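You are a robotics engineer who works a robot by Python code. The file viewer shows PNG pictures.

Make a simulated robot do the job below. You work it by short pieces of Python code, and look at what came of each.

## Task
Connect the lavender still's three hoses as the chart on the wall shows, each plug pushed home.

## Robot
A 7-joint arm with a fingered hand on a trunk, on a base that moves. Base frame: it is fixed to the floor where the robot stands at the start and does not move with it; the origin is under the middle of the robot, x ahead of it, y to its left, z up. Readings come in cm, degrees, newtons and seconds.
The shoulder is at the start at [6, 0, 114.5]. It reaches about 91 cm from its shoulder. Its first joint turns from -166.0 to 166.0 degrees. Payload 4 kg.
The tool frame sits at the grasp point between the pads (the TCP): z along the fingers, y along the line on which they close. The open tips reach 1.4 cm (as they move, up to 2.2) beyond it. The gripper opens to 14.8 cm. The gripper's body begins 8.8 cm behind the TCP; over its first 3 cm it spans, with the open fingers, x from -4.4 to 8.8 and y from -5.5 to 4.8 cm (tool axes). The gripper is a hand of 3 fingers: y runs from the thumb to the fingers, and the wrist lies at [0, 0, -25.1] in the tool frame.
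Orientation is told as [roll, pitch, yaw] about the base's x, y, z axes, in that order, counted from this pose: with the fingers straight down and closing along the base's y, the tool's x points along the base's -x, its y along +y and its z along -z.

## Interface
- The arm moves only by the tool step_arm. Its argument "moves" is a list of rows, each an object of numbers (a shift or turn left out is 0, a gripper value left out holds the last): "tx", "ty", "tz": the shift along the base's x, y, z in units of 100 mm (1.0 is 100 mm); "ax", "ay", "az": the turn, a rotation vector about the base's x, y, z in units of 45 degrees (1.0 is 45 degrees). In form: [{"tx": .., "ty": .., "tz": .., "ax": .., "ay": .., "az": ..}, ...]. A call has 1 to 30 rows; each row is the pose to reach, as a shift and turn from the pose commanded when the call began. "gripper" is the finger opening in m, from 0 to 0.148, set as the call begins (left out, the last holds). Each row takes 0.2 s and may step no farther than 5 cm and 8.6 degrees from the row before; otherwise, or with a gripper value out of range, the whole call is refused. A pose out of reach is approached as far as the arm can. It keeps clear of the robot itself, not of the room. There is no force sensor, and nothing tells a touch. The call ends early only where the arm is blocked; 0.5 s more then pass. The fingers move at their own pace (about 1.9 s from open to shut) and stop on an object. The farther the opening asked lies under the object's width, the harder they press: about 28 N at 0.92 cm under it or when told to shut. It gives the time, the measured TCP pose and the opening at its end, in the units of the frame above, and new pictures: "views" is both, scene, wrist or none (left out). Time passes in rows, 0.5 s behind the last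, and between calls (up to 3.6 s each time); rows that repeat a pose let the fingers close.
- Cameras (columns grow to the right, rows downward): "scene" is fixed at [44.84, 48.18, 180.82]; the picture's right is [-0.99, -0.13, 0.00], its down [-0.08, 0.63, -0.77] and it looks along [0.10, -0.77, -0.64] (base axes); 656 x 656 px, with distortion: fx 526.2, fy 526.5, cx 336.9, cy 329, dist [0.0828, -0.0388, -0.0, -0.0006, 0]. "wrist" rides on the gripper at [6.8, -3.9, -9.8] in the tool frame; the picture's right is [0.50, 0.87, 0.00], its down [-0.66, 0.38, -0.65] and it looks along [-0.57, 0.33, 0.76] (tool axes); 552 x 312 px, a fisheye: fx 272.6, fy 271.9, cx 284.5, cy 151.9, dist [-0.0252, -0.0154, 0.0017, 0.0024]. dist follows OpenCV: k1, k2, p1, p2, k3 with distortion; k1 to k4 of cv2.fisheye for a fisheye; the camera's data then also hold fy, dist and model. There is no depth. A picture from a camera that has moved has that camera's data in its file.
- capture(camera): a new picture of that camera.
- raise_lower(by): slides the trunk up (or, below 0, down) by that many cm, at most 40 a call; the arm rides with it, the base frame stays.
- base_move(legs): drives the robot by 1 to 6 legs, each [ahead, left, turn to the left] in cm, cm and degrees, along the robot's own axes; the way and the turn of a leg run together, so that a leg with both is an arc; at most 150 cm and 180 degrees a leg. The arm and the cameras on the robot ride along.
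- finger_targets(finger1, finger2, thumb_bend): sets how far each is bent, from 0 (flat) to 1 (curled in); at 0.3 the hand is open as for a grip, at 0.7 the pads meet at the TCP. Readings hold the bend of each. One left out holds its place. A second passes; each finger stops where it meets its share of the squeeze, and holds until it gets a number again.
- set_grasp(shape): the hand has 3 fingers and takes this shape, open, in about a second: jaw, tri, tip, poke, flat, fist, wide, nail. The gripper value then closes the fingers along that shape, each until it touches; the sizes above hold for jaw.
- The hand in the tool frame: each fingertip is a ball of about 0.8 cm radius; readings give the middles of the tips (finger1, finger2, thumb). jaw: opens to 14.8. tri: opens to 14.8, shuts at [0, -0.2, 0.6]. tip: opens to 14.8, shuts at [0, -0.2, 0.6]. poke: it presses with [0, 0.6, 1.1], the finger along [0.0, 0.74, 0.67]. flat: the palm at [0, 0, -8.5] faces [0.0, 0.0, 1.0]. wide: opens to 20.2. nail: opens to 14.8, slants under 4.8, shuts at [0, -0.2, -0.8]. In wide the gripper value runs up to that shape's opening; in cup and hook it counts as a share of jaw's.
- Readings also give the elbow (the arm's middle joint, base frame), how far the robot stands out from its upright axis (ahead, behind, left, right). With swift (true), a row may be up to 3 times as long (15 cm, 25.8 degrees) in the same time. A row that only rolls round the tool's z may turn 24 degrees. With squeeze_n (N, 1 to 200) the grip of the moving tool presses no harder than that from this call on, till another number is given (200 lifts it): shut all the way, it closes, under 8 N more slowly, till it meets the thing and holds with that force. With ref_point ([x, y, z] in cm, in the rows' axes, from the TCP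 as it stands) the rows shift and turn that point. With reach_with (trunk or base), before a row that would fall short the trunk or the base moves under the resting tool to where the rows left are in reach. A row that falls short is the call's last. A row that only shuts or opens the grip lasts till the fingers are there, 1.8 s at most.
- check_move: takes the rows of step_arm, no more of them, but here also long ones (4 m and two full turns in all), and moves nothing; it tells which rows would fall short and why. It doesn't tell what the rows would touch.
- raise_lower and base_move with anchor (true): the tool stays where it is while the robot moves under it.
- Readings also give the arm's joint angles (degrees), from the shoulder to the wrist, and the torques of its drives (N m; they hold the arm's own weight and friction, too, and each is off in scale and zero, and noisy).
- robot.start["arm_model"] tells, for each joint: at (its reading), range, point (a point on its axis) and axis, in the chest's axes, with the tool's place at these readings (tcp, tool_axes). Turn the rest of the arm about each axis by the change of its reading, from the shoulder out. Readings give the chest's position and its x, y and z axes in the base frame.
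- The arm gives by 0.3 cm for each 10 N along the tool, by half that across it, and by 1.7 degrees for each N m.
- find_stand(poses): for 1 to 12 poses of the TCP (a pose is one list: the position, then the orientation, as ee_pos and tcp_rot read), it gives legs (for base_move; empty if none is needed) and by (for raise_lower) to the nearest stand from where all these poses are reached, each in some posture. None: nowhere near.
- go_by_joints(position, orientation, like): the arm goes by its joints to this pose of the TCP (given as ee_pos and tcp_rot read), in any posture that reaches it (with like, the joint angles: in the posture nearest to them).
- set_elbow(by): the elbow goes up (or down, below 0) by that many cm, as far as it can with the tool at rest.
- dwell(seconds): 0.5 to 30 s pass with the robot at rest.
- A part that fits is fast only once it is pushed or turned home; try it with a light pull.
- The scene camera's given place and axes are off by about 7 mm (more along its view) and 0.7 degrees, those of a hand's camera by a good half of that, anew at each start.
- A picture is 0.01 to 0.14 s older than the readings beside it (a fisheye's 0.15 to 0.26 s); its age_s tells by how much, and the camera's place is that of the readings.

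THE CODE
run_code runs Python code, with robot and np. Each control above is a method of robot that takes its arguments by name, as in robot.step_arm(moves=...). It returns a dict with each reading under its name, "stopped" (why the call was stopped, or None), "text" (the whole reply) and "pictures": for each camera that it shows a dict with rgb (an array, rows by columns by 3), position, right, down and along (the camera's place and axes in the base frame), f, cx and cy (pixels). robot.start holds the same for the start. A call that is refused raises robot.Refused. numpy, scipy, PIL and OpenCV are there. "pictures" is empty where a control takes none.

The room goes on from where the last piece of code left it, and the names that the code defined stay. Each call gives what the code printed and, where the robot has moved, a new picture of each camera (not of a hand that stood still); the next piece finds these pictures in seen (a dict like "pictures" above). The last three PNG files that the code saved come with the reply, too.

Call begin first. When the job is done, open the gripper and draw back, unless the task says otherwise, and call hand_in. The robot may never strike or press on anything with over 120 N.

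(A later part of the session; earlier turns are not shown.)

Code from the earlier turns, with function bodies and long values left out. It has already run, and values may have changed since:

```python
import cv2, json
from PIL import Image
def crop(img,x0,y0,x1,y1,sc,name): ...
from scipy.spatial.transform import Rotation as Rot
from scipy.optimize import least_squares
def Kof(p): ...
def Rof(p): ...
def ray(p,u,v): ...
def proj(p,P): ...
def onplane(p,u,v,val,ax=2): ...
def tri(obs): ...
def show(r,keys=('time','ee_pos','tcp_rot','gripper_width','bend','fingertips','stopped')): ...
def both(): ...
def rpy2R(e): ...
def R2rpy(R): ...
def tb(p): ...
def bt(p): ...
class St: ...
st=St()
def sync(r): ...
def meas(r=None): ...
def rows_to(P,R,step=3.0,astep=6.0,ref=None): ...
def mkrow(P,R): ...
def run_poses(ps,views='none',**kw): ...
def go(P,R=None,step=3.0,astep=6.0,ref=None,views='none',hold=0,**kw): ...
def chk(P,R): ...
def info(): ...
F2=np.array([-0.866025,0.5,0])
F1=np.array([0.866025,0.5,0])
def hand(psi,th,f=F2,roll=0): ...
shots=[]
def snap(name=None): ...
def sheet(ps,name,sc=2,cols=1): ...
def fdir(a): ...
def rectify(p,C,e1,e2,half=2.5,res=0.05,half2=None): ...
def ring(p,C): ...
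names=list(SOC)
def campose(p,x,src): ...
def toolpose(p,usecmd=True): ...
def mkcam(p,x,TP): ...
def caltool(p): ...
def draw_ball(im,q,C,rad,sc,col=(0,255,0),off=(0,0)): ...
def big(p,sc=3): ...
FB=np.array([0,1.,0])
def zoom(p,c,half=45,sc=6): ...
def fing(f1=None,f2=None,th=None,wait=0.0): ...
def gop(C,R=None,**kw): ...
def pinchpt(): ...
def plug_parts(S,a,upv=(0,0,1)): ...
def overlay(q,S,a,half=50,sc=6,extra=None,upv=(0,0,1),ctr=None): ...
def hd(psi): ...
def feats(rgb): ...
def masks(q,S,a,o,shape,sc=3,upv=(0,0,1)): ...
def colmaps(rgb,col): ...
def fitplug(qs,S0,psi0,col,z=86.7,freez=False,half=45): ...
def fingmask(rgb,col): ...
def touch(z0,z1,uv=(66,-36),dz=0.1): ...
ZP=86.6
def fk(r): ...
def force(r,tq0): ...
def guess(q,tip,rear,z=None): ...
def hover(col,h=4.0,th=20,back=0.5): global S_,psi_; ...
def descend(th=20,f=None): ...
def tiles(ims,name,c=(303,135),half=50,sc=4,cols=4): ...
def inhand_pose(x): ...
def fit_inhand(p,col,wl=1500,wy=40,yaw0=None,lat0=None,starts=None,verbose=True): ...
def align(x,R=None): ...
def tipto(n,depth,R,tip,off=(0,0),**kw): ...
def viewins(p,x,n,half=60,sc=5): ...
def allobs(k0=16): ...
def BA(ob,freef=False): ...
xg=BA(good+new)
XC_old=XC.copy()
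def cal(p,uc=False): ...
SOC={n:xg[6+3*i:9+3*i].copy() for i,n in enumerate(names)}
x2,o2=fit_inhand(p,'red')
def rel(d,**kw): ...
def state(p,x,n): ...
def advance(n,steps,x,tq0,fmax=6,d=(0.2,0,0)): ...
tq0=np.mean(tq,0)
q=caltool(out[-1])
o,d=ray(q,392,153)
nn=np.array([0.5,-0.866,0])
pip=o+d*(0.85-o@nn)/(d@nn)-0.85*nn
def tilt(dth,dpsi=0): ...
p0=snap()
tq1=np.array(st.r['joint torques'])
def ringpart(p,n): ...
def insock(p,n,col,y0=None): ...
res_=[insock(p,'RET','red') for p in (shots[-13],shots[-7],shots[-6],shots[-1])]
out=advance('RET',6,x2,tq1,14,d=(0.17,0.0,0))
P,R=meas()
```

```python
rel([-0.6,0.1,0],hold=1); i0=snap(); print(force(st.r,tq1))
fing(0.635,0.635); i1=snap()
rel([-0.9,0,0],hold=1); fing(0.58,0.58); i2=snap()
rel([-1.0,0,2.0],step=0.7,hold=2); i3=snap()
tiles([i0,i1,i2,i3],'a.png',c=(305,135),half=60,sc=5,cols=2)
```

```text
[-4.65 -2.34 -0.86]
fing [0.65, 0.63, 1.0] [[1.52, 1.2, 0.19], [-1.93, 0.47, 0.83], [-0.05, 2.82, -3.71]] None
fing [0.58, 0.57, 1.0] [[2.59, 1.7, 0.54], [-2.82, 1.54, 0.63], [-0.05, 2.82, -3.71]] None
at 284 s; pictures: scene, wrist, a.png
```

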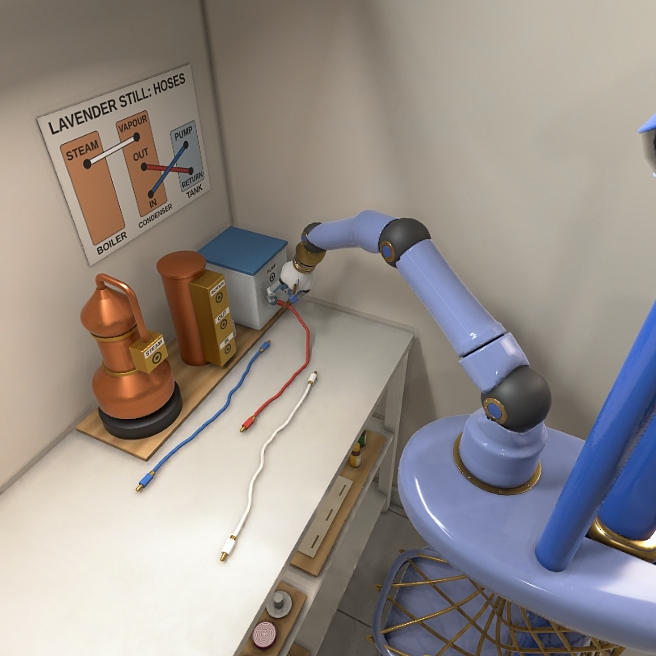

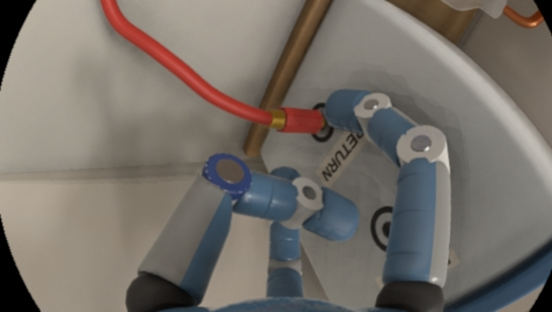

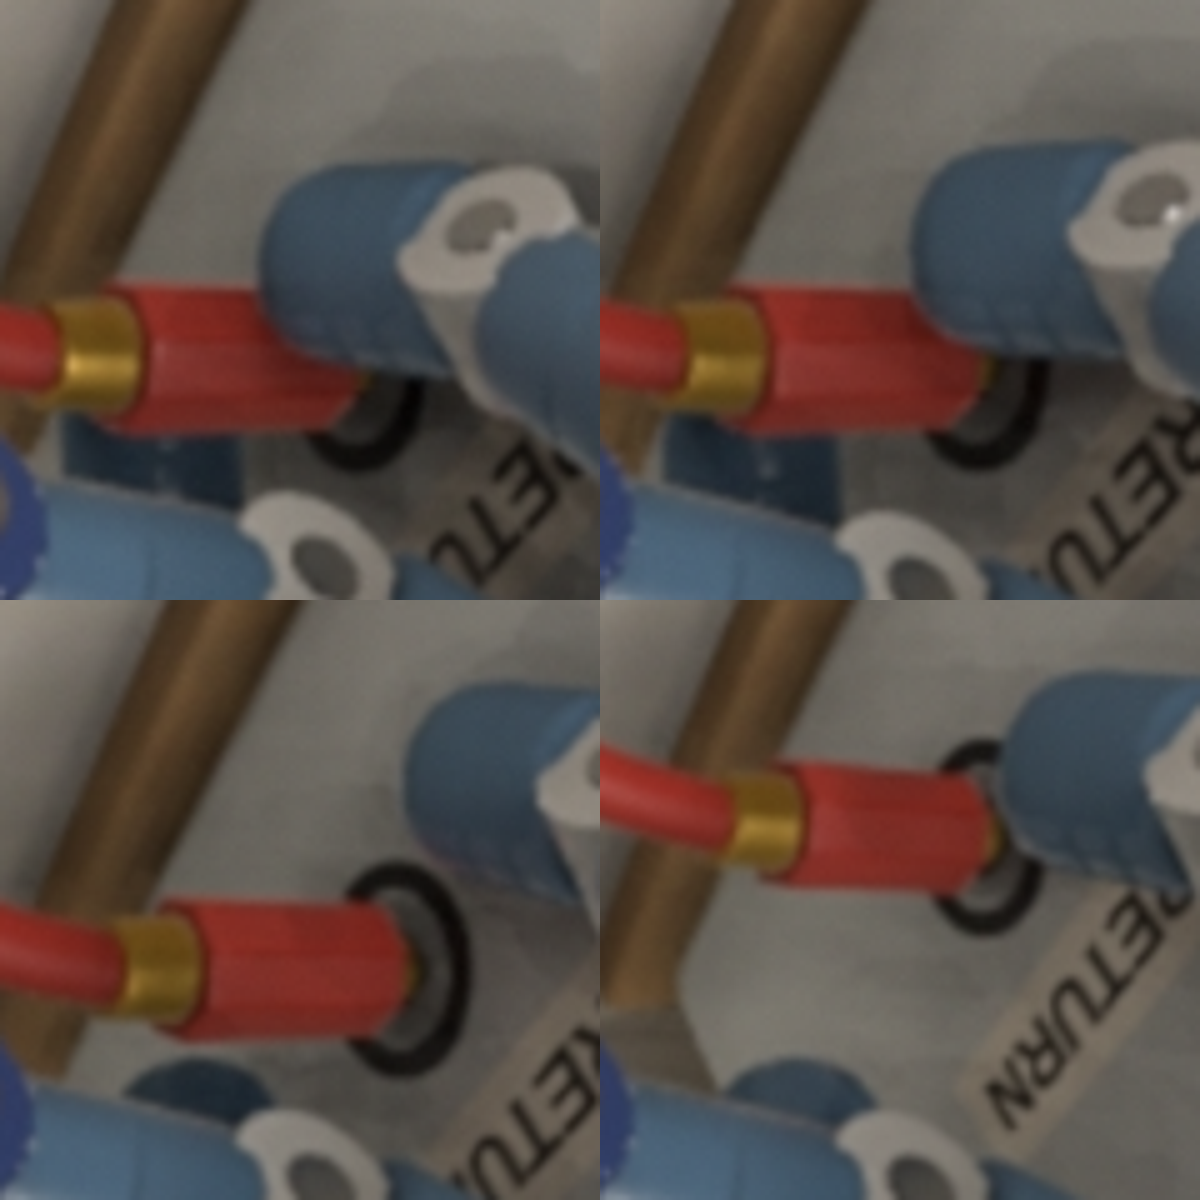

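```python
gop([86,-39,97.5],hand(0,20,FB))
gop([84,-39,97],hand(-50,15,FB),hold=2); pa=snap()
gop([83.3,-41,96],hand(-85,8,FB),hold=2); pb=snap()
def gapview(p,n,gap=0.0,half=40,sc=7):
    q=cal(p); S=bt(SOC[n]-[gap,0,0])
    def ex(z,o,sc):
        t=np.linspace(0,2*np.pi,40)
        uv=proj(q,bt(SOC[n]+1.13*np.stack([0*t,np.cos(t),np.sin(t)],1))); cv2.polylines(z,[np.round((uv-o+0.5)*sc-0.5).astype(np.int32)],True,(255,0,255),1,cv2.LINE_AA)
    z1=overlay(q,S,bt([1,0,0]),half,sc,extra=ex); z0,_=zoom(q,proj(q,S-0.6*bt([1,0,0])),half,sc)
    return np.vstack([z0,z1])
Image.fromarray(np.hstack([gapview(p,'RET',0.6) for p in (i2,pa,pb)])).save('a.png')
```

```text
at 289 s; pictures: scene, wrist, a.png
```

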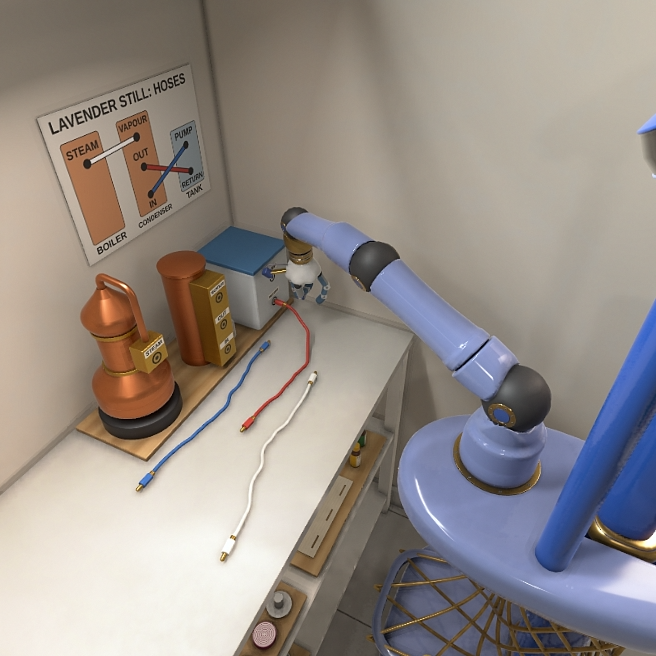

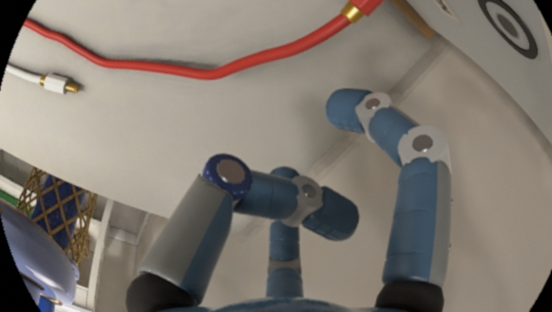

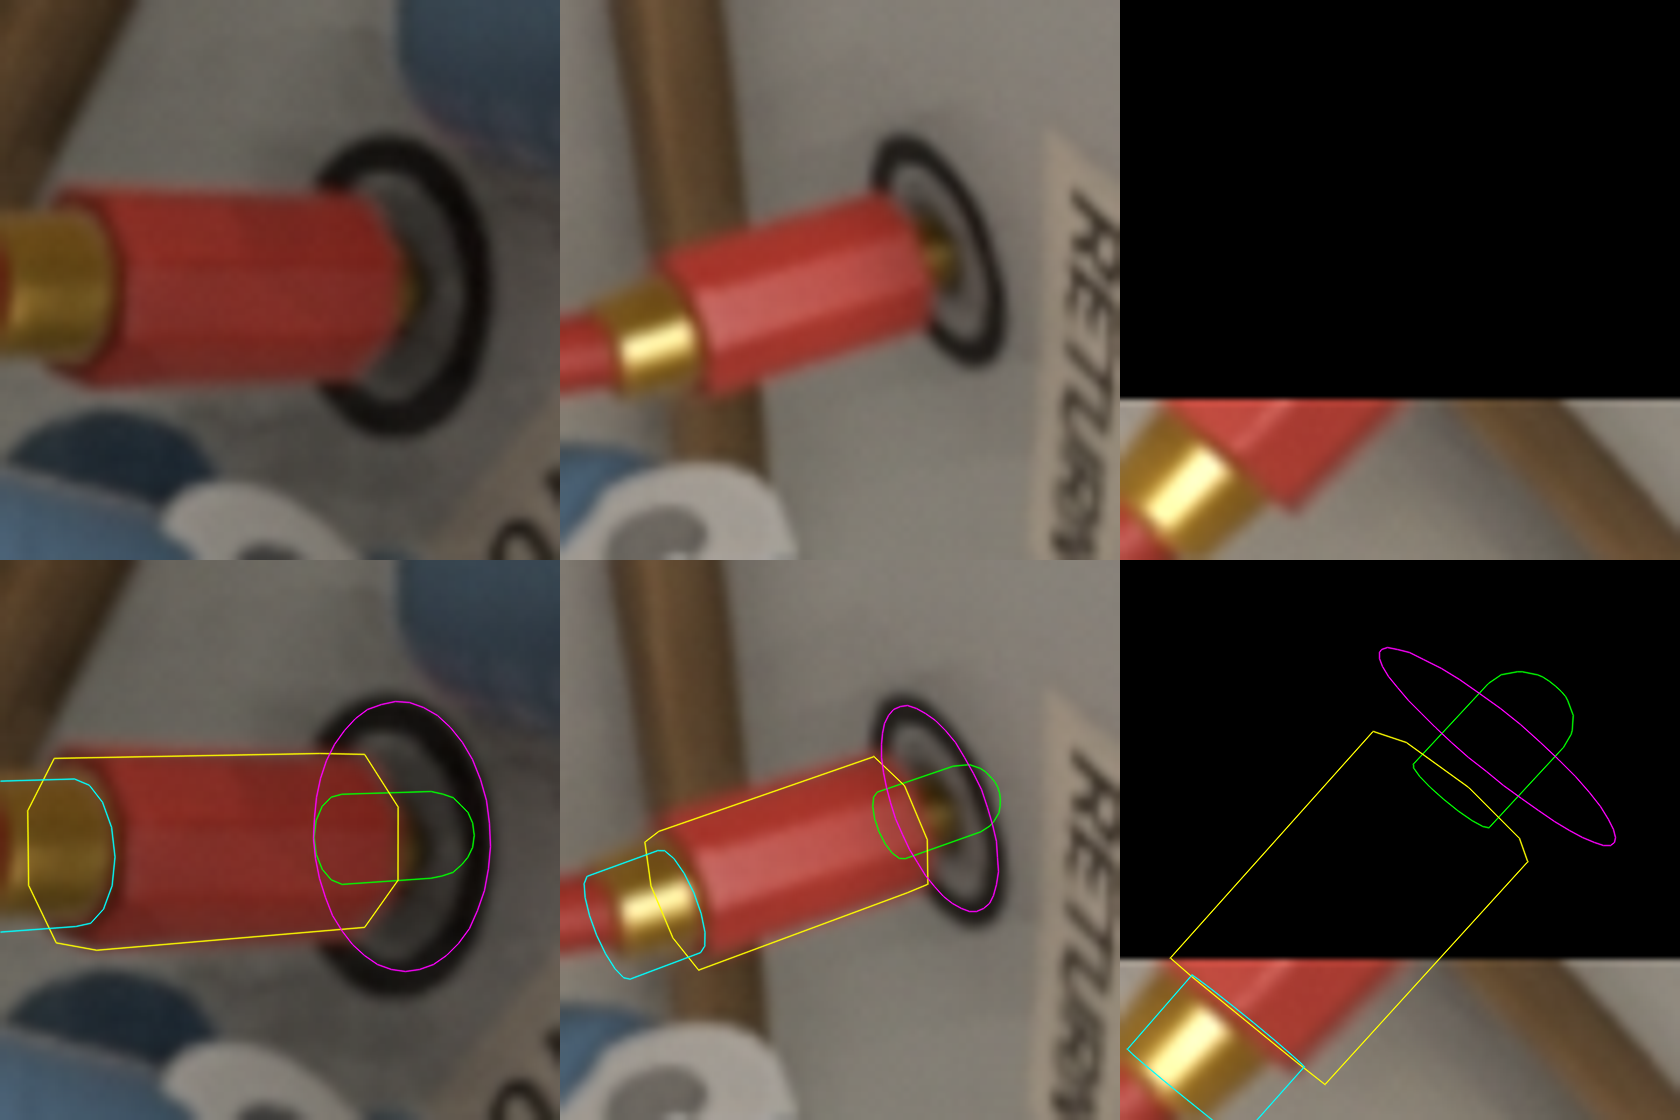

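```python
C3=np.array([0,0,0.6])
def go3(C,R=None,**kw):
    R=st.R if R is None else R
    return go(bt(C)-R@C3,R,ref=C3,**kw)
gop([80,-38,100],hand(-30,20,FB))
fing(0.5,0.5); fing(th=0.5); st.r=robot.set_grasp(shape='tri'); go(st.P,gripper=0.045,hold=7)
R3=hand(0,75,F1)
print(chk(bt(SOC['RET']+[-2.5,0,0.1])-R3@C3,R3))
go3(SOC['RET']+[-8,0,8],R3,astep=5); info()
go3(SOC['RET']+[-4,0,3.5],step=1,hold=2); info(); p=snap()
Image.fromarray(big(p,2)).save('a.png')
```

```text
fing [0.5, 0.5, 1.0] [[3.78, 2.18, 0.57], [-3.96, 2.25, 0.65], [-0.05, 2.82, -3.71]] None
fing [0.5, 0.5, 0.6] [[3.78, 2.18, 0.57], [-3.96, 2.25, 0.65], [0.02, -1.8, -0.04]] None
every row is in reach
fingertips at the last pose, as now bent (base frame): [[75.3, -66.6, 95.5], [73.4, -68.7, 91.1], [74.9, -63.8, 91.1]]
t 301.4 tcp(uvz) [ 85.1  -40.42 100.54] err [-0.01  0.   -0.14] aerr [-0.06  0.04  0.21] 
 q [91.8, 93.8, 81.3, 102.6, 28.5, -13.5, -61.8] elbow [ 28.66 -43.43 111.82] 
 tips [[2.61, 1.51, 0.65], [-2.62, 1.47, 0.71], [0.05, -3.0, 0.58]] [0.58, 0.58, 0.58] tq [1.25, -14.61, 9.33, 0.25, -0.27, 0.4, -0.09]
t 303.2 tcp(uvz) [ 89.18 -40.51  96.09] err [ 0.06 -0.09 -0.09] aerr [-0.02 -0.1   0.04] 
 q [84.6, 99.9, 80.7, 92.4, 24.2, -11.1, -62.6] elbow [ 33.12 -42.49 108.15] 
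 tips [[2.61, 1.51, 0.65], [-2.62, 1.47, 0.71], [0.05, -3.0, 0.58]] [0.58, 0.58, 0.58] tq [1.34, -14.55, 8.92, 0.9, -0.25, 0.42, -0.07]
at 303 s; pictures: scene, wrist, a.png
```

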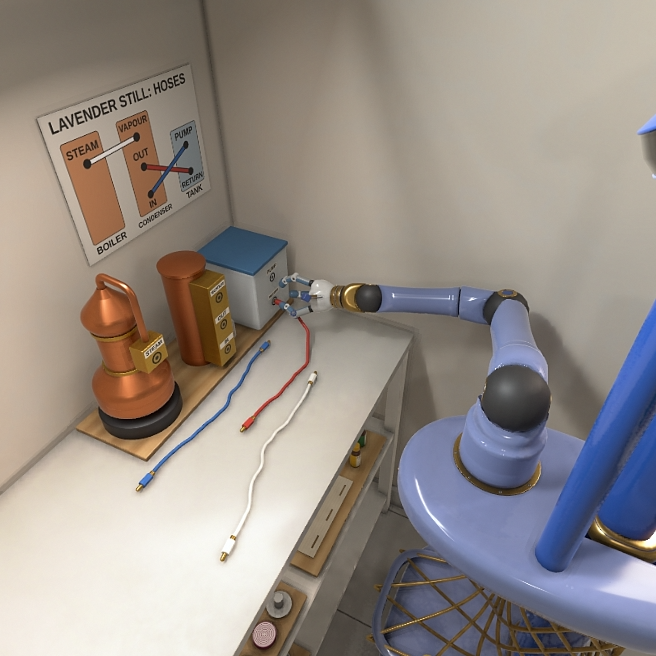

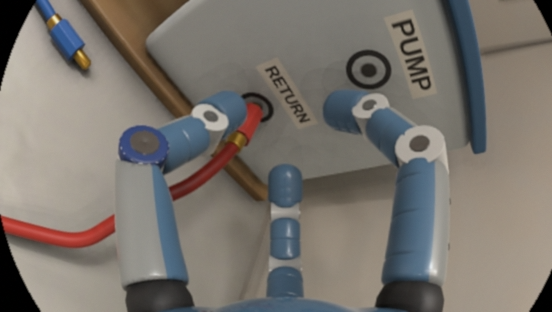

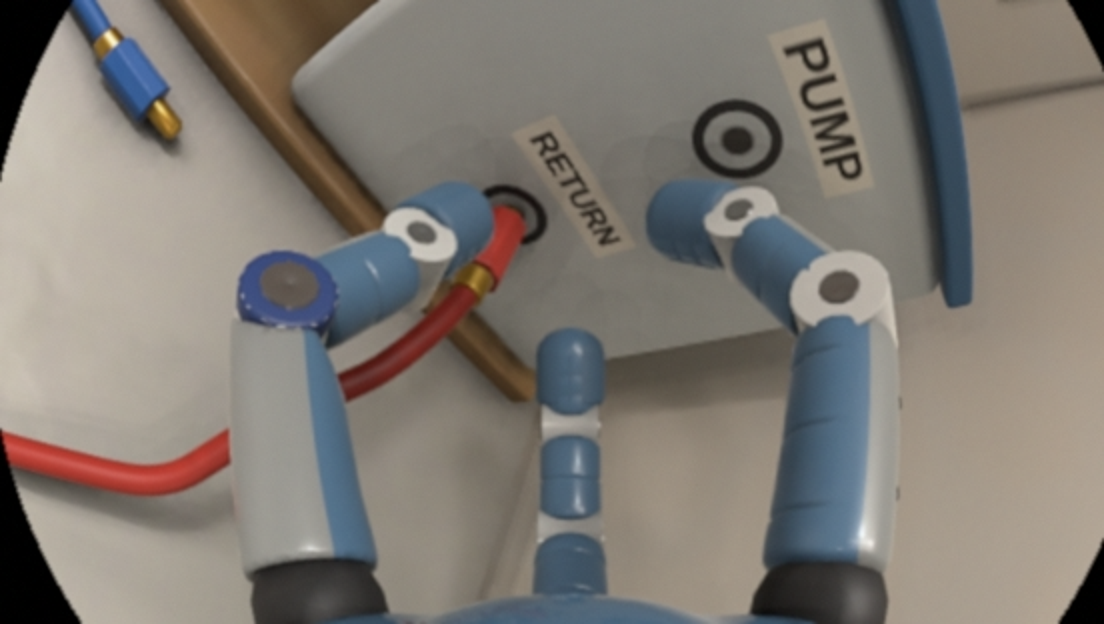

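```python
st.r=robot.set_elbow(by=20); print(st.r['stopped'],st.r['stands out']); info(); sync(st.r)
go3(SOC['RET']+[-3.0,0,1.5],R3,step=0.7); go3(SOC['RET']+[-2.5,0,0.1],R3,step=0.5,hold=2); info(); p=snap()
Image.fromarray(gapview(p,'RET',0.58,50,5)).save('a.png')
```

```text
None [71.3, 32.6, 30.8, 37.6]
t 305.4 tcp(uvz) [ 89.06 -40.49  95.98] err [-0.05 -0.06 -0.2 ] aerr [ 0.05 -0.19  0.16] 
 q [64.9, 66.3, 37.2, 92.4, -56.1, -33.4, 59.9] elbow [ 41.96 -37.71 125.39] 
 tips [[2.61, 1.51, 0.65], [-2.62, 1.47, 0.71], [0.05, -3.0, 0.58]] [0.58, 0.58, 0.58] tq [0.36, -17.3, 5.63, -3.77, -0.02, -0.98, -0.09]
t 307.5 tcp(uvz) [ 90.63 -40.52  92.82] err [ 0.01 -0.1   0.04] aerr [-0.13  0.13 -0.11] 
 q [62.0, 71.4, 36.1, 87.3, -55.6, -33.4, 58.5] elbow [ 43.73 -37.71 122.41] 
 tips [[2.61, 1.51, 0.65], [-2.62, 1.47, 0.71], [0.05, -3.0, 0.58]] [0.58, 0.58, 0.58] tq [0.74, -17.31, 5.14, -3.64, 0.02, -1.13, -0.09]
at 308 s; pictures: scene, wrist, a.png
```

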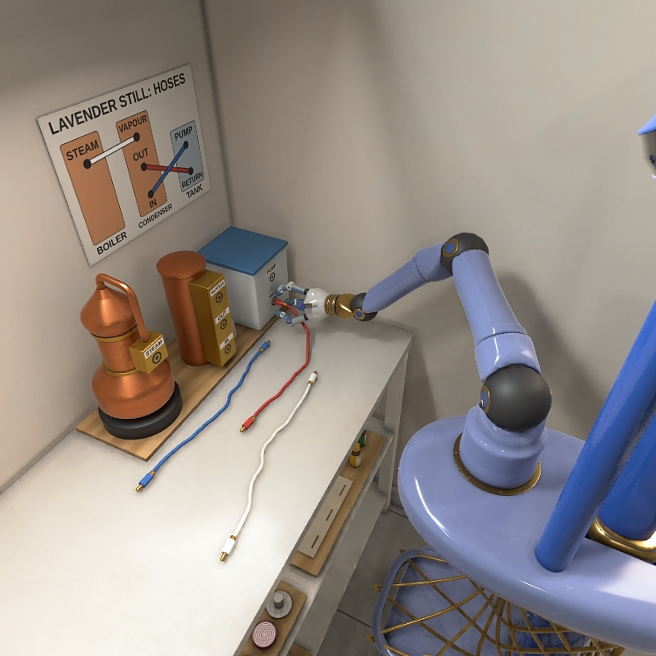

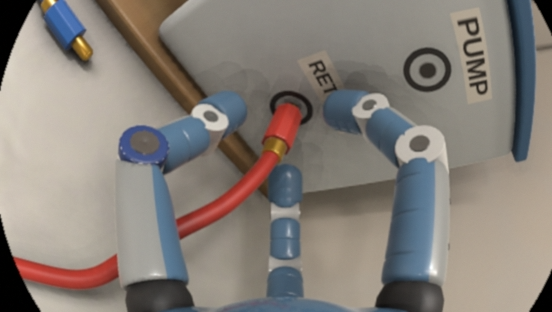

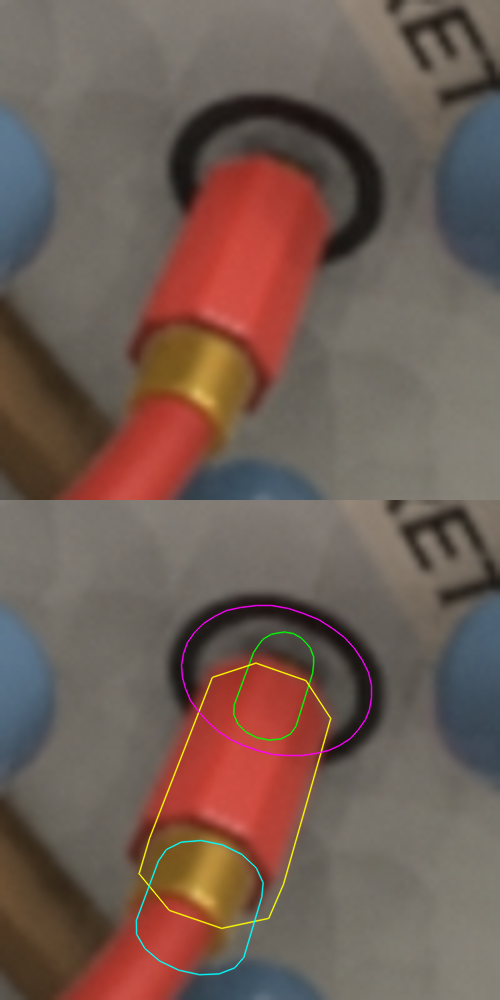

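```python
rel([0.1,0.05,-0.05],hold=1); tq0=np.array(st.r['joint torques'])
go(st.P,gripper=0.02,hold=3); tq0=(tq0+st.r['joint torques'])/2; ia=snap()
go(st.P,gripper=0.0,hold=6); print(st.r['gripper_width'],st.r['fingertips'],force(st.r,tq0)); ib=snap()
def push3(n,steps,tq0,fmax,d=(0.15,0,0)):
    out=[]
    for k in range(steps):
        rel(d,hold=1); p=snap(); F=force(st.r,tq0); out.append(p); P,R=toolpose(p,False); m=np.array(st.r['fingertips']).mean(0)
        print(k,'tips-soc',tb(P+R@m)-SOC[n],'F',F.round(1),'err',tb(meas()[0]-st.P),st.r['gripper_width'])
        if -F[0]>fmax: break
    return out
out=[ia,ib]+push3('RET',6,tq0,25)
tiles(out,'a.png',c=(287,125),half=45,sc=4,cols=4)
```

```text
1.9 [[0.86, 0.6, 0.34], [-0.98, 0.63, 0.29], [0.01, -1.37, 0.43]] [ 3.39 -0.63  0.3 ]
0 tips-soc [-2.43  0.09  0.19] F [-1.3 -0.4  0.8] err [ 0.02 -0.13  0.12] 1.89
1 tips-soc [-2.4   0.08  0.26] F [-2.8 -0.6  0.8] err [-0.09 -0.11  0.16] 1.96
2 tips-soc [-2.4   0.1   0.29] F [-5.1 -0.4  0.9] err [-0.28  0.04  0.12] 1.98
3 tips-soc [-2.41  0.1   0.31] F [-7.9 -0.3  1. ] err [-0.41  0.03  0.13] 2.01
4 tips-soc [-2.4   0.11  0.35] F [-10.    0.2   0.9] err [-0.52  0.01  0.16] 2.05
5 tips-soc [-2.39  0.07  0.17] F [-11.6  -0.1   2.4] err [-0.55 -0.11  0.1 ] 2.05
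at 315 s; pictures: scene, wrist, a.png
```

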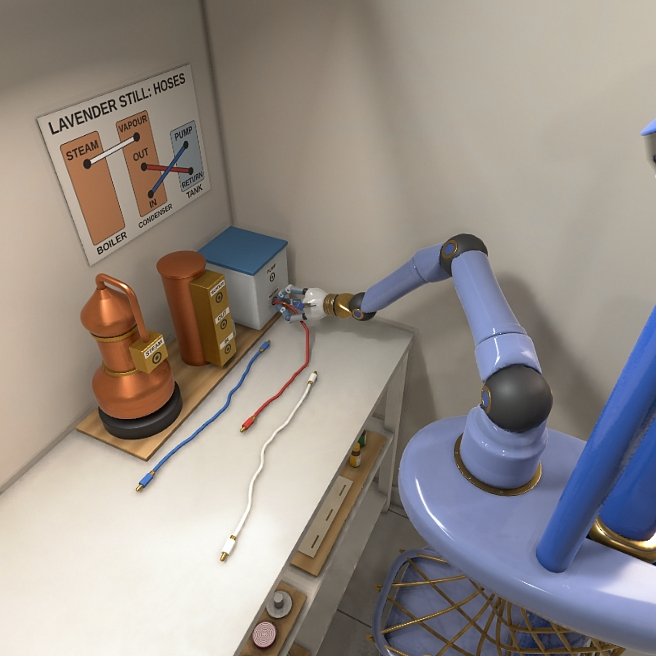

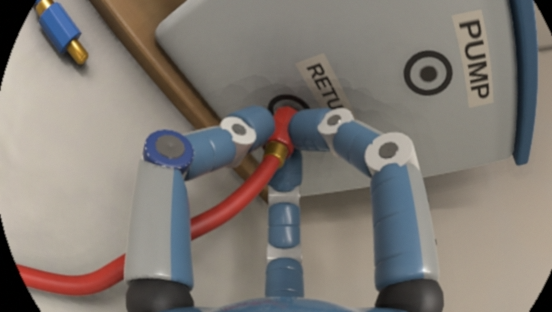

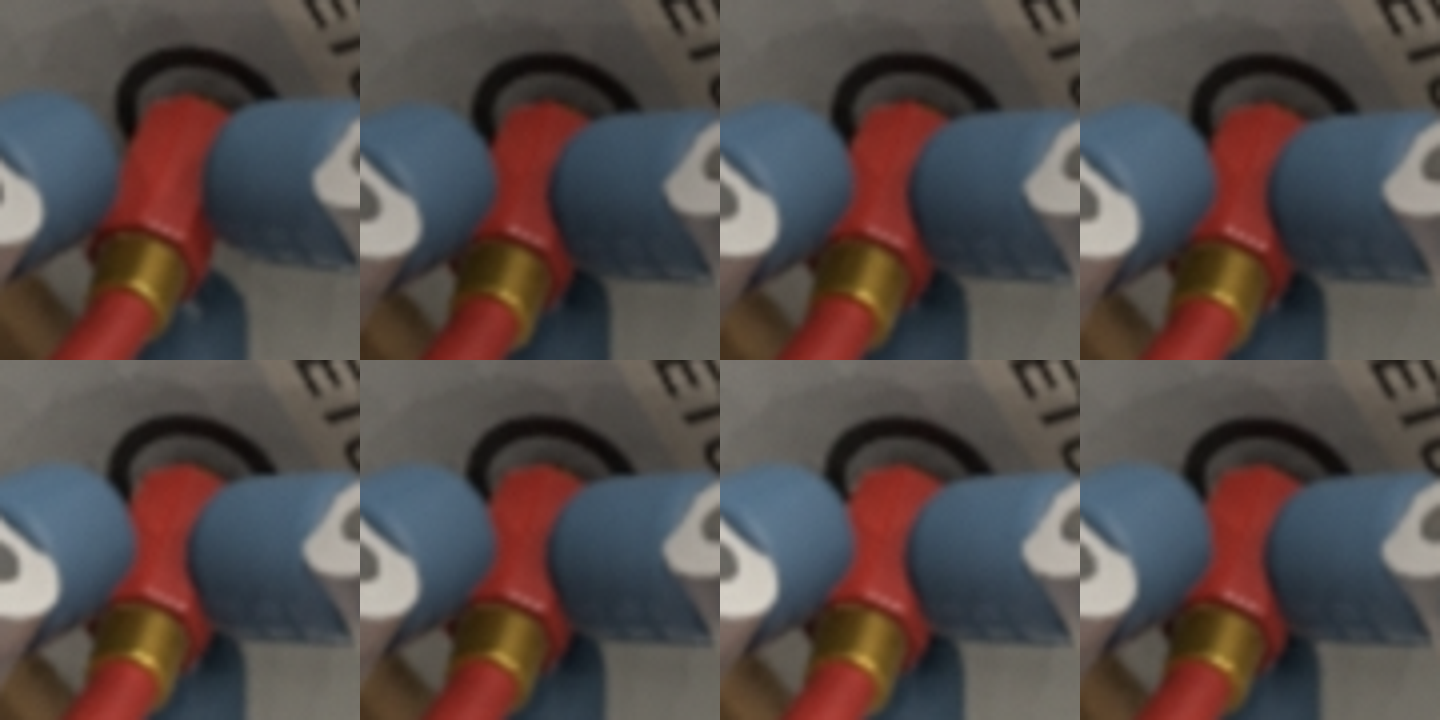

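```python
out=push3('RET',8,tq0,28,d=(0.2,0,0))
tiles(out,'a.png',c=(287,125),half=45,sc=4,cols=4); print(st.r['fingertips'])
```

```text
0 tips-soc [-2.18  0.1   0.24] F [-13.3   0.4   2.8] err [-0.61 -0.05  0.13] 2.1
1 tips-soc [-2.17  0.06  0.22] F [-19.4   1.2   3.7] err [-0.77 -0.12  0.21] 2.12
2 tips-soc [-1.77  0.06  0.28] F [-16.6   0.5   3. ] err [-0.6  -0.13  0.24] 2.12
3 tips-soc [-1.74  0.04  0.28] F [-17.1   0.5   2.1] err [-0.76 -0.14  0.24] 2.13
4 tips-soc [-1.72  0.04  0.29] F [-21.7   0.1   2.6] err [-0.94 -0.14  0.25] 2.14
!! stopped None err 1.1067854075402315 0.1189783330065526
time: 318.7
ee_pos: [75.03, -66.5, 92.95]
tcp_rot: [61.8, 56.7, -132.0]
gripper_width: 2.18
shape: tri
bend: [0.71, 0.7, 0.64]
fingertips: [[0.92, 0.52, 0.16], [-1.04, 0.57, 0.32], [0.02, -1.54, 0.31]]
joint angles: [60.6, 72.5, 36.4, 84.3, -56.5, -32.0, 59.9]
joint torques: [-6.57, -19.22, 11.17, -6.84, 0.03, -2.0, -0.04]
elbow: [30.54, -49.15, 121.56]
joints allow a turn about the tool's z of: [280.0, -330.0]
trunk travel left (down, up): [-58.0, 1.0]
robot x, y, heading: [15.88, -15.74, -17.8]
stands out: [72.8, 32.6, 30.9, 37.3]
chest position: [15.96, -15.48, 114.42]
chest axes: [[0.9533, -0.3022, 0.0028], [0.3022, 0.9533, 0.0], [-0.0026, 0.0009, 1.0]]
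Traceback (most recent call last):
  File "code47", line 8, in push3
    rel(d,hold=1); p=snap(); F=force(st.r,tq0); out.append(p); P,R=toolpose(p,False); m=np.array(st.r['fingertips']).mean(0)
    ~~~^^^^^^^^^^
  File "code37", line 2, in rel
    def rel(d,**kw): return go(st.P+bt(d),**kw)
                            ~~^^^^^^^^^^^^^^^^^
  File "code7", line 41, in go
    return run_poses(ps,views,**kw)
  File "code7", line 36, in run_poses
    print('!! stopped',r['stopped'],'err',e,ea); print(r['text']); sync(r); raise RuntimeError('move fell short')
                                                                            ^^^^^^^^^^^^^^^^^^^^^^^^^^^^^^^^^^^^^
RuntimeError: move fell short
at 319 s; pictures: scene, wrist
```

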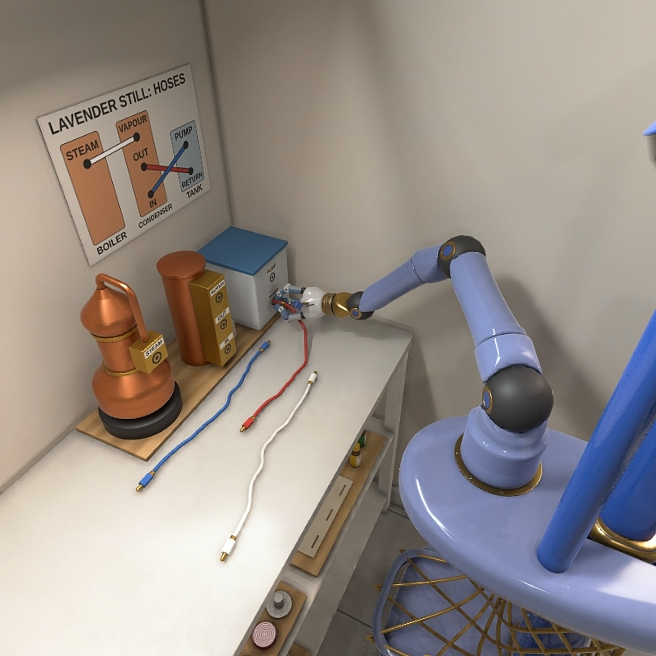

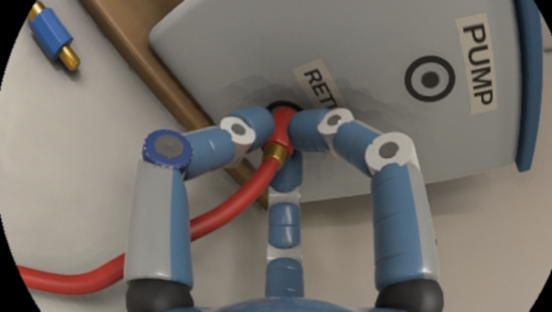

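```python
print(force(st.r,tq0))
TOL=[1.0]
def run_poses(ps,views='none',**kw):
    while ps:
        ch,ps=ps[:30],ps[30:]
        r=robot.step_arm(moves=[mkrow(*p) for p in ch],views=views if not ps else 'none',**kw)
        st.r=r; st.P,st.R=ch[-1]
        Pm,Rm=meas(r); e=np.linalg.norm(Pm-st.P); ea=np.degrees(Rot.from_matrix(Rm@st.R.T).magnitude())
        if r['stopped'] or e>TOL[0] or ea>4:
            print('!! stopped',r['stopped'],'err',e,ea); print(r['text'])
            if r['stopped']: sync(r)
            raise RuntimeError('move fell short')
        if tb(r['elbow'])[1]<-41: print('elbow near wall',tb(r['elbow']))
    return r
TOL[0]=2.0
out=push3('RET',6,tq0,40,d=(-0.3,0,0))
rel([0.45,0,0],hold=1); print(force(st.r,tq0))
go(st.P,gripper=0.04,hold=6); p1=snap()
Ps=[]
for k in range(4): rel([-0.3,0,0.3],hold=1); Ps.append(meas()[0]-st.P)
st.P=st.P+np.mean(Ps,0)+[0,0,0.08]; st.R=R3.copy(); TOL[0]=1.0
go3(SOC['RET']+[-6,0,6],step=1)
Image.fromarray(gapview(p1,'RET',0.0,50,5)).save('a.png'); info()
```

```text
[-24.78   0.53   2.63]
0 tips-soc [-1.73  0.13  0.35] F [-23.3   0.6   3. ] err [0.29 0.01 0.  ] 2.16
1 tips-soc [-1.78  0.1   0.34] F [-16.    0.2   2.5] err [ 0.56  0.01 -0.02] 2.16
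2 tips-soc [-1.8  -0.02  0.26] F [-8.  -0.4  0. ] err [0.76 0.01 0.01] 2.14
3 tips-soc [-1.83 -0.01  0.25] F [ 0.5 -1.6 -0.6] err [ 1.03  0.01 -0.01] 2.14
4 tips-soc [-1.9   0.07  0.24] F [ 3.3 -1.9  0.6] err [ 1.33  0.04 -0.11] 2.1
5 tips-soc [-1.91  0.01  0.19] F [ 9.  -2.8  1.2] err [ 1.58 -0.04 -0.17] 2.04
[ 2.3  -1.01  1.4 ]
t 329.2 tcp(uvz) [ 87.14 -40.3   98.69] err [0.03 0.12 0.01] aerr [-0.11  0.18 -0.13] 
 q [67.6, 61.1, 37.9, 98.2, -54.5, -33.7, 59.7] elbow [ 40.1  -37.55 128.03] 
 tips [[2.37, 1.45, 0.63], [-2.41, 1.4, 0.64], [0.04, -2.79, 0.53]] [0.6, 0.59, 0.6] tq [1.38, -15.58, 5.35, -4.12, -0.1, -0.96, -0.05]
at 329 s; pictures: scene, wrist, a.png
```

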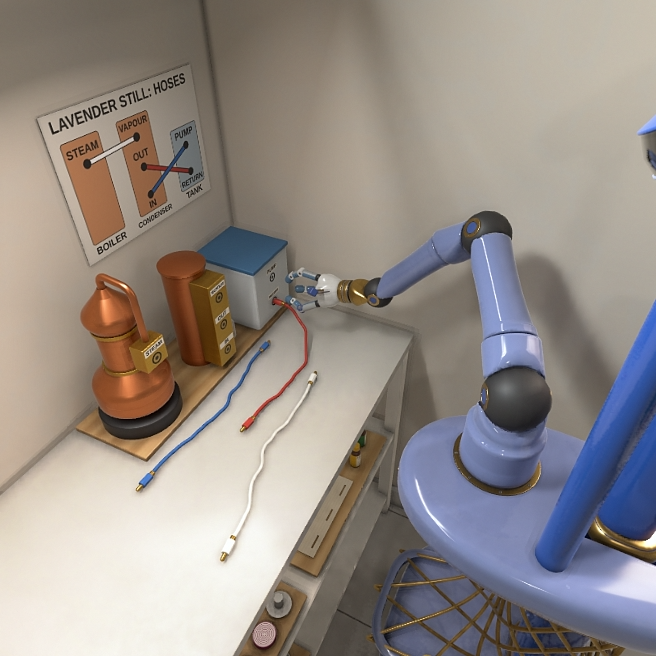

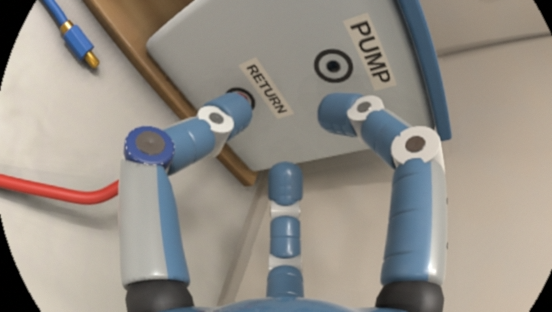

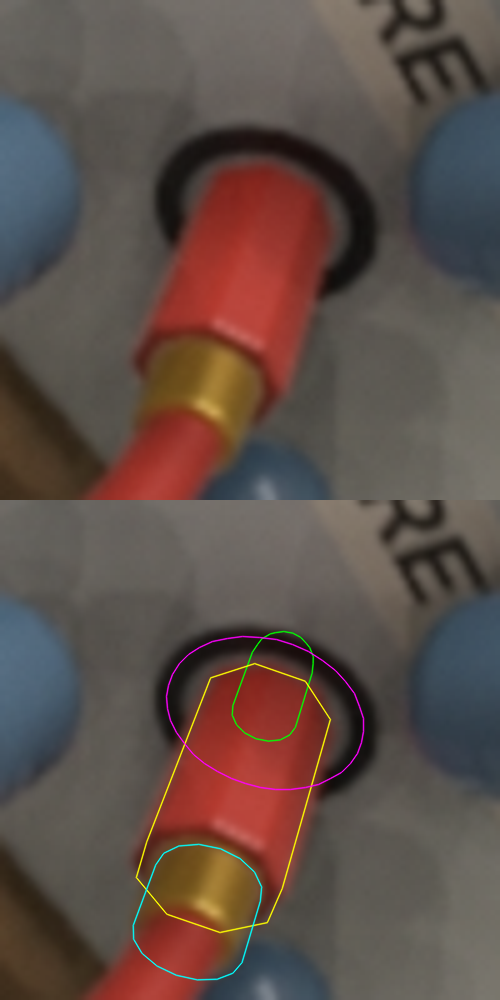

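```python
go3([80,-34,102],hand(0,40,FB),astep=5); print(tb(st.r['elbow']))
gop([84,-39,97.3],hand(-50,15,FB),hold=2); pa=snap(); print(tb(st.r['elbow']))
gop([82,-27,97],hand(0,5,F2),hold=2); pm=snap(); info()
def topmap(q,u0,u1,v0,v1,z=86.35,ppc=20):
    im,_=rectify(q,[(u0+u1)/2,(v0+v1)/2,z],[0,-1,0],[-1,0,0],(v1-v0)/2,1/ppc,(u1-u0)/2); im=im.copy()
    for u in range(int(np.ceil(u0/5)*5),int(u1)+1,5):
        y=int((u1-u)*ppc); cv2.line(im,(0,y),(im.shape[1],y),(0,120,0),1); cv2.putText(im,str(u),(2,y-3),0,0.45,(0,90,0),1)
    for v in range(int(np.ceil(v0/5)*5),int(v1)+1,5):
        x=int((v1-v)*ppc); cv2.line(im,(x,0),(x,im.shape[0]),(0,120,0),1); cv2.putText(im,str(v),(x+2,im.shape[0]-4),0,0.45,(0,90,0),1)
    return im
Image.fromarray(gapview(pa,'RET',0.0)).save('a.png')
Image.fromarray(topmap(cal(pm),70,100,-55,0)).save('b.png')
```

```text
[ 40.65 -22.75 142.33]
[ 58.7   -7.85 123.51]
t 339.5 tcp(uvz) [ 81.57 -27.68  97.4 ] err [ 0.06  0.07 -0.16] aerr [-0.13 -0.01  0.34] 
 q [-14.7, 63.0, -65.4, 75.6, -119.1, -72.4, 68.1] elbow [ 56.71  -5.07 128.39] 
 tips [[2.37, 1.45, 0.63], [-2.41, 1.4, 0.64], [0.0, -2.67, 0.59]] [0.6, 0.59, 0.6] tq [1.4, -16.33, -5.69, -4.27, 0.01, -0.06, -0.06]
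at 340 s; pictures: scene, wrist, a.png, b.png
```

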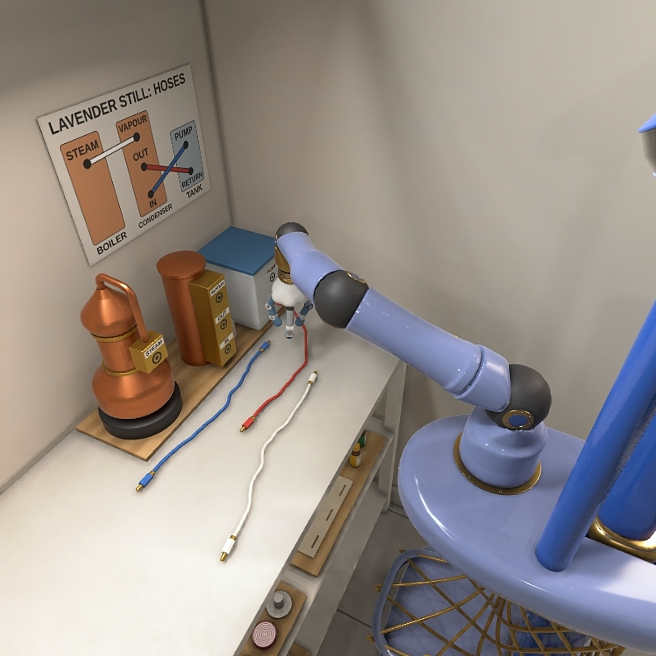

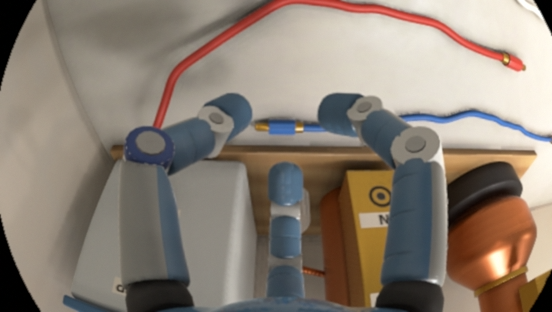

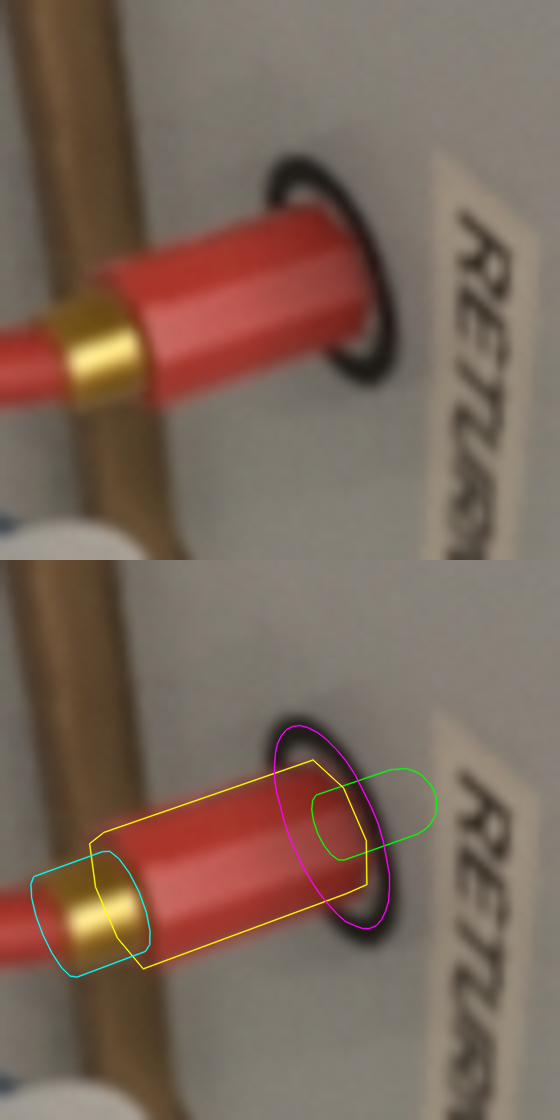

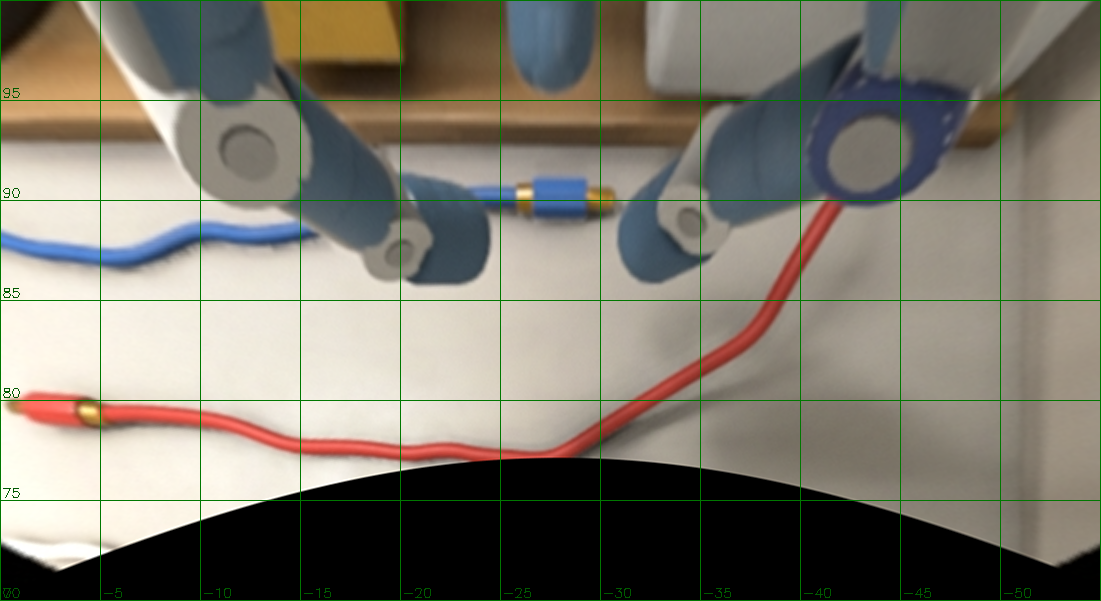

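```python
XC=XC_old*0.4+xg[:6]*0.6
for n in names: SOC[n]=xg[6+3*names.index(n):9+3*names.index(n)]+np.array([0.03,0,-0.1])
q=cal(pm); S_,psi_=guess(q,(256,126),(300,127)); S_,psi_=fitplug([q],S_,psi_,'blue',ZP); print(S_,psi_)
o0=overlay(q,bt(S_),bt(hd(psi_)),45)
fing(0.5,0.5,1.0,1.0); fing(0.6,0.6)
C=S_-1.3*hd(psi_)
gop([84,C[1],96],hand(psi_+180,0,FB)); gop([C[0]-0.5,C[1],90],step=1,hold=2); info(); p=snap(); q=cal(p)
S_,psi_=fitplug([q],S_,psi_,'blue',ZP); print(S_,psi_)
Image.fromarray(np.hstack([o0,overlay(q,bt(S_),bt(hd(psi_)),45)])).save('a.png')
```

```text
[ 89.77 -29.26  86.6 ] -91.38560133705096
fing [0.5, 0.5, 1.0] [[3.91, 2.15, 0.63], [-3.89, 2.29, 0.63], [-0.02, 2.83, -3.99]] None
fing [0.59, 0.6, 1.0] [[2.44, 1.4, 0.65], [-2.3, 1.41, 0.56], [-0.03, 2.95, -3.78]] None
t 346.8 tcp(uvz) [ 89.29 -28.77  90.45] err [ 0.01  0.06 -0.15] aerr [ 0.2  -0.2   0.14] 
 q [6.0, 82.1, -58.0, 26.7, -122.0, -83.4, 62.9] elbow [ 59.35 -16.63 117.12] 
 tips [[2.44, 1.4, 0.65], [-2.35, 1.31, 0.58], [-0.03, 2.95, -3.78]] [0.6, 0.6, 1.0] tq [0.62, -20.94, -2.59, -3.64, -0.02, -0.01, -0.15]
[ 89.94 -29.24  86.6 ] -91.61262320750095
at 347 s; pictures: scene, wrist, a.png
```

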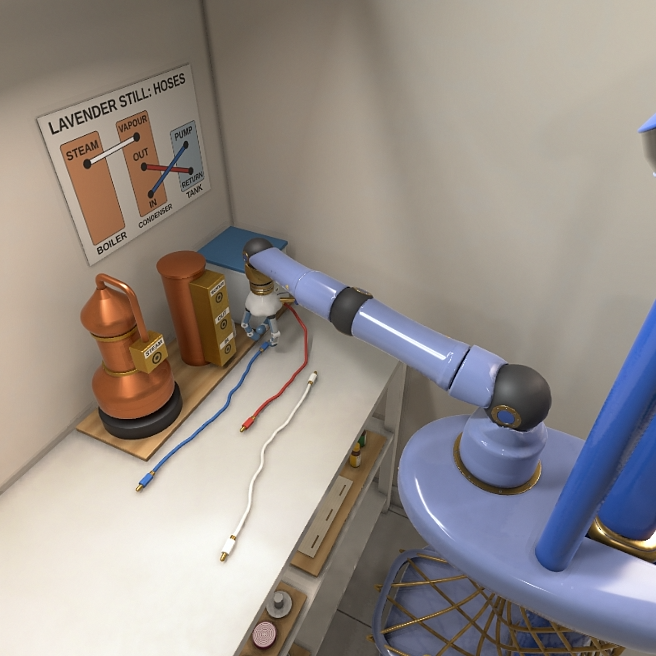

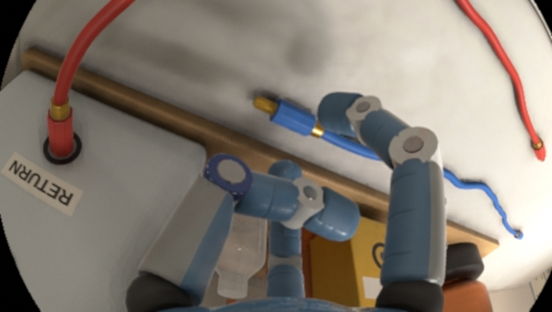

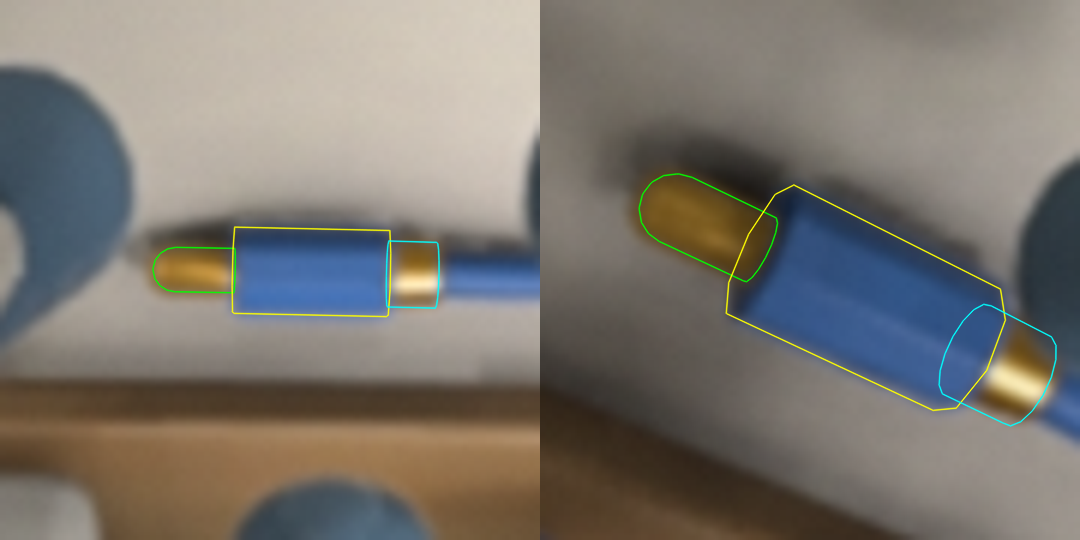

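```python
def pinch(C,R,z,bs=(0.64,0.652,0.662,0.67),lift=1.8):
    fing(0.625,0.625)
    gop([C[0],C[1],88.2],R,step=0.6,hold=2); tq=np.array(st.r['joint torques'])
    gop([C[0],C[1],z],step=0.35,hold=3); print('F',force(st.r,tq),'err',tb(meas()[0]-st.P)); ims=[snap()]
    for b in bs: fing(b,b); ims.append(snap())
    gop([C[0],C[1],z+0.6],step=0.3,hold=1); ims.append(snap())
    gop([C[0],C[1],z+lift],step=0.4,hold=2); ims.append(snap()); print(st.r['fingertips'])
    return ims
C=S_-1.3*hd(psi_); C[0]-=0.05
ims=pinch(C,hand(psi_+180,0,FB),87.14); tiles(ims,'a.png',c=(295,135)); info()
```

```text
fing [0.62, 0.62, 1.0] [[2.04, 1.19, 0.6], [-1.9, 1.12, 0.64], [-0.03, 2.95, -3.78]] None
F [-5.21  0.94  2.19] err [-0.22 -0.11 -0.09]
fing [0.64, 0.64, 1.0] [[1.72, 1.03, 0.66], [-1.57, 0.9, 0.59], [-0.03, 2.95, -3.78]] None
fing [0.65, 0.65, 1.0] [[1.49, 0.85, 0.62], [-1.49, 0.83, 0.62], [-0.03, 2.95, -3.78]] None
fing [0.67, 0.66, 1.0] [[1.32, 0.71, 0.44], [-1.38, 0.82, 0.51], [-0.03, 2.95, -3.78]] None
fing [0.66, 0.66, 1.0] [[1.36, 0.79, 0.51], [-1.34, 0.98, 0.56], [-0.03, 2.95, -3.78]] None
[[1.34, 0.74, 0.61], [-1.49, 1.01, 0.56], [-0.03, 2.95, -3.78]]
t 358.5 tcp(uvz) [ 89.71 -28.76  89.51] err [-0.19  0.05 -0.03] aerr [ 0.09 -0.2   0.36] 
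 q [10.2, 86.0, -58.1, 16.1, -121.6, -85.3, 67.5] elbow [ 58.71 -18.54 115.43] 
 tips [[1.34, 0.74, 0.61], [-1.49, 1.01, 0.56], [-0.03, 2.95, -3.78]] [0.66, 0.66, 1.0] tq [1.16, -20.59, -1.86, -3.91, -0.09, -0.06, -0.11]
at 358 s; pictures: scene, wrist, a.png
```

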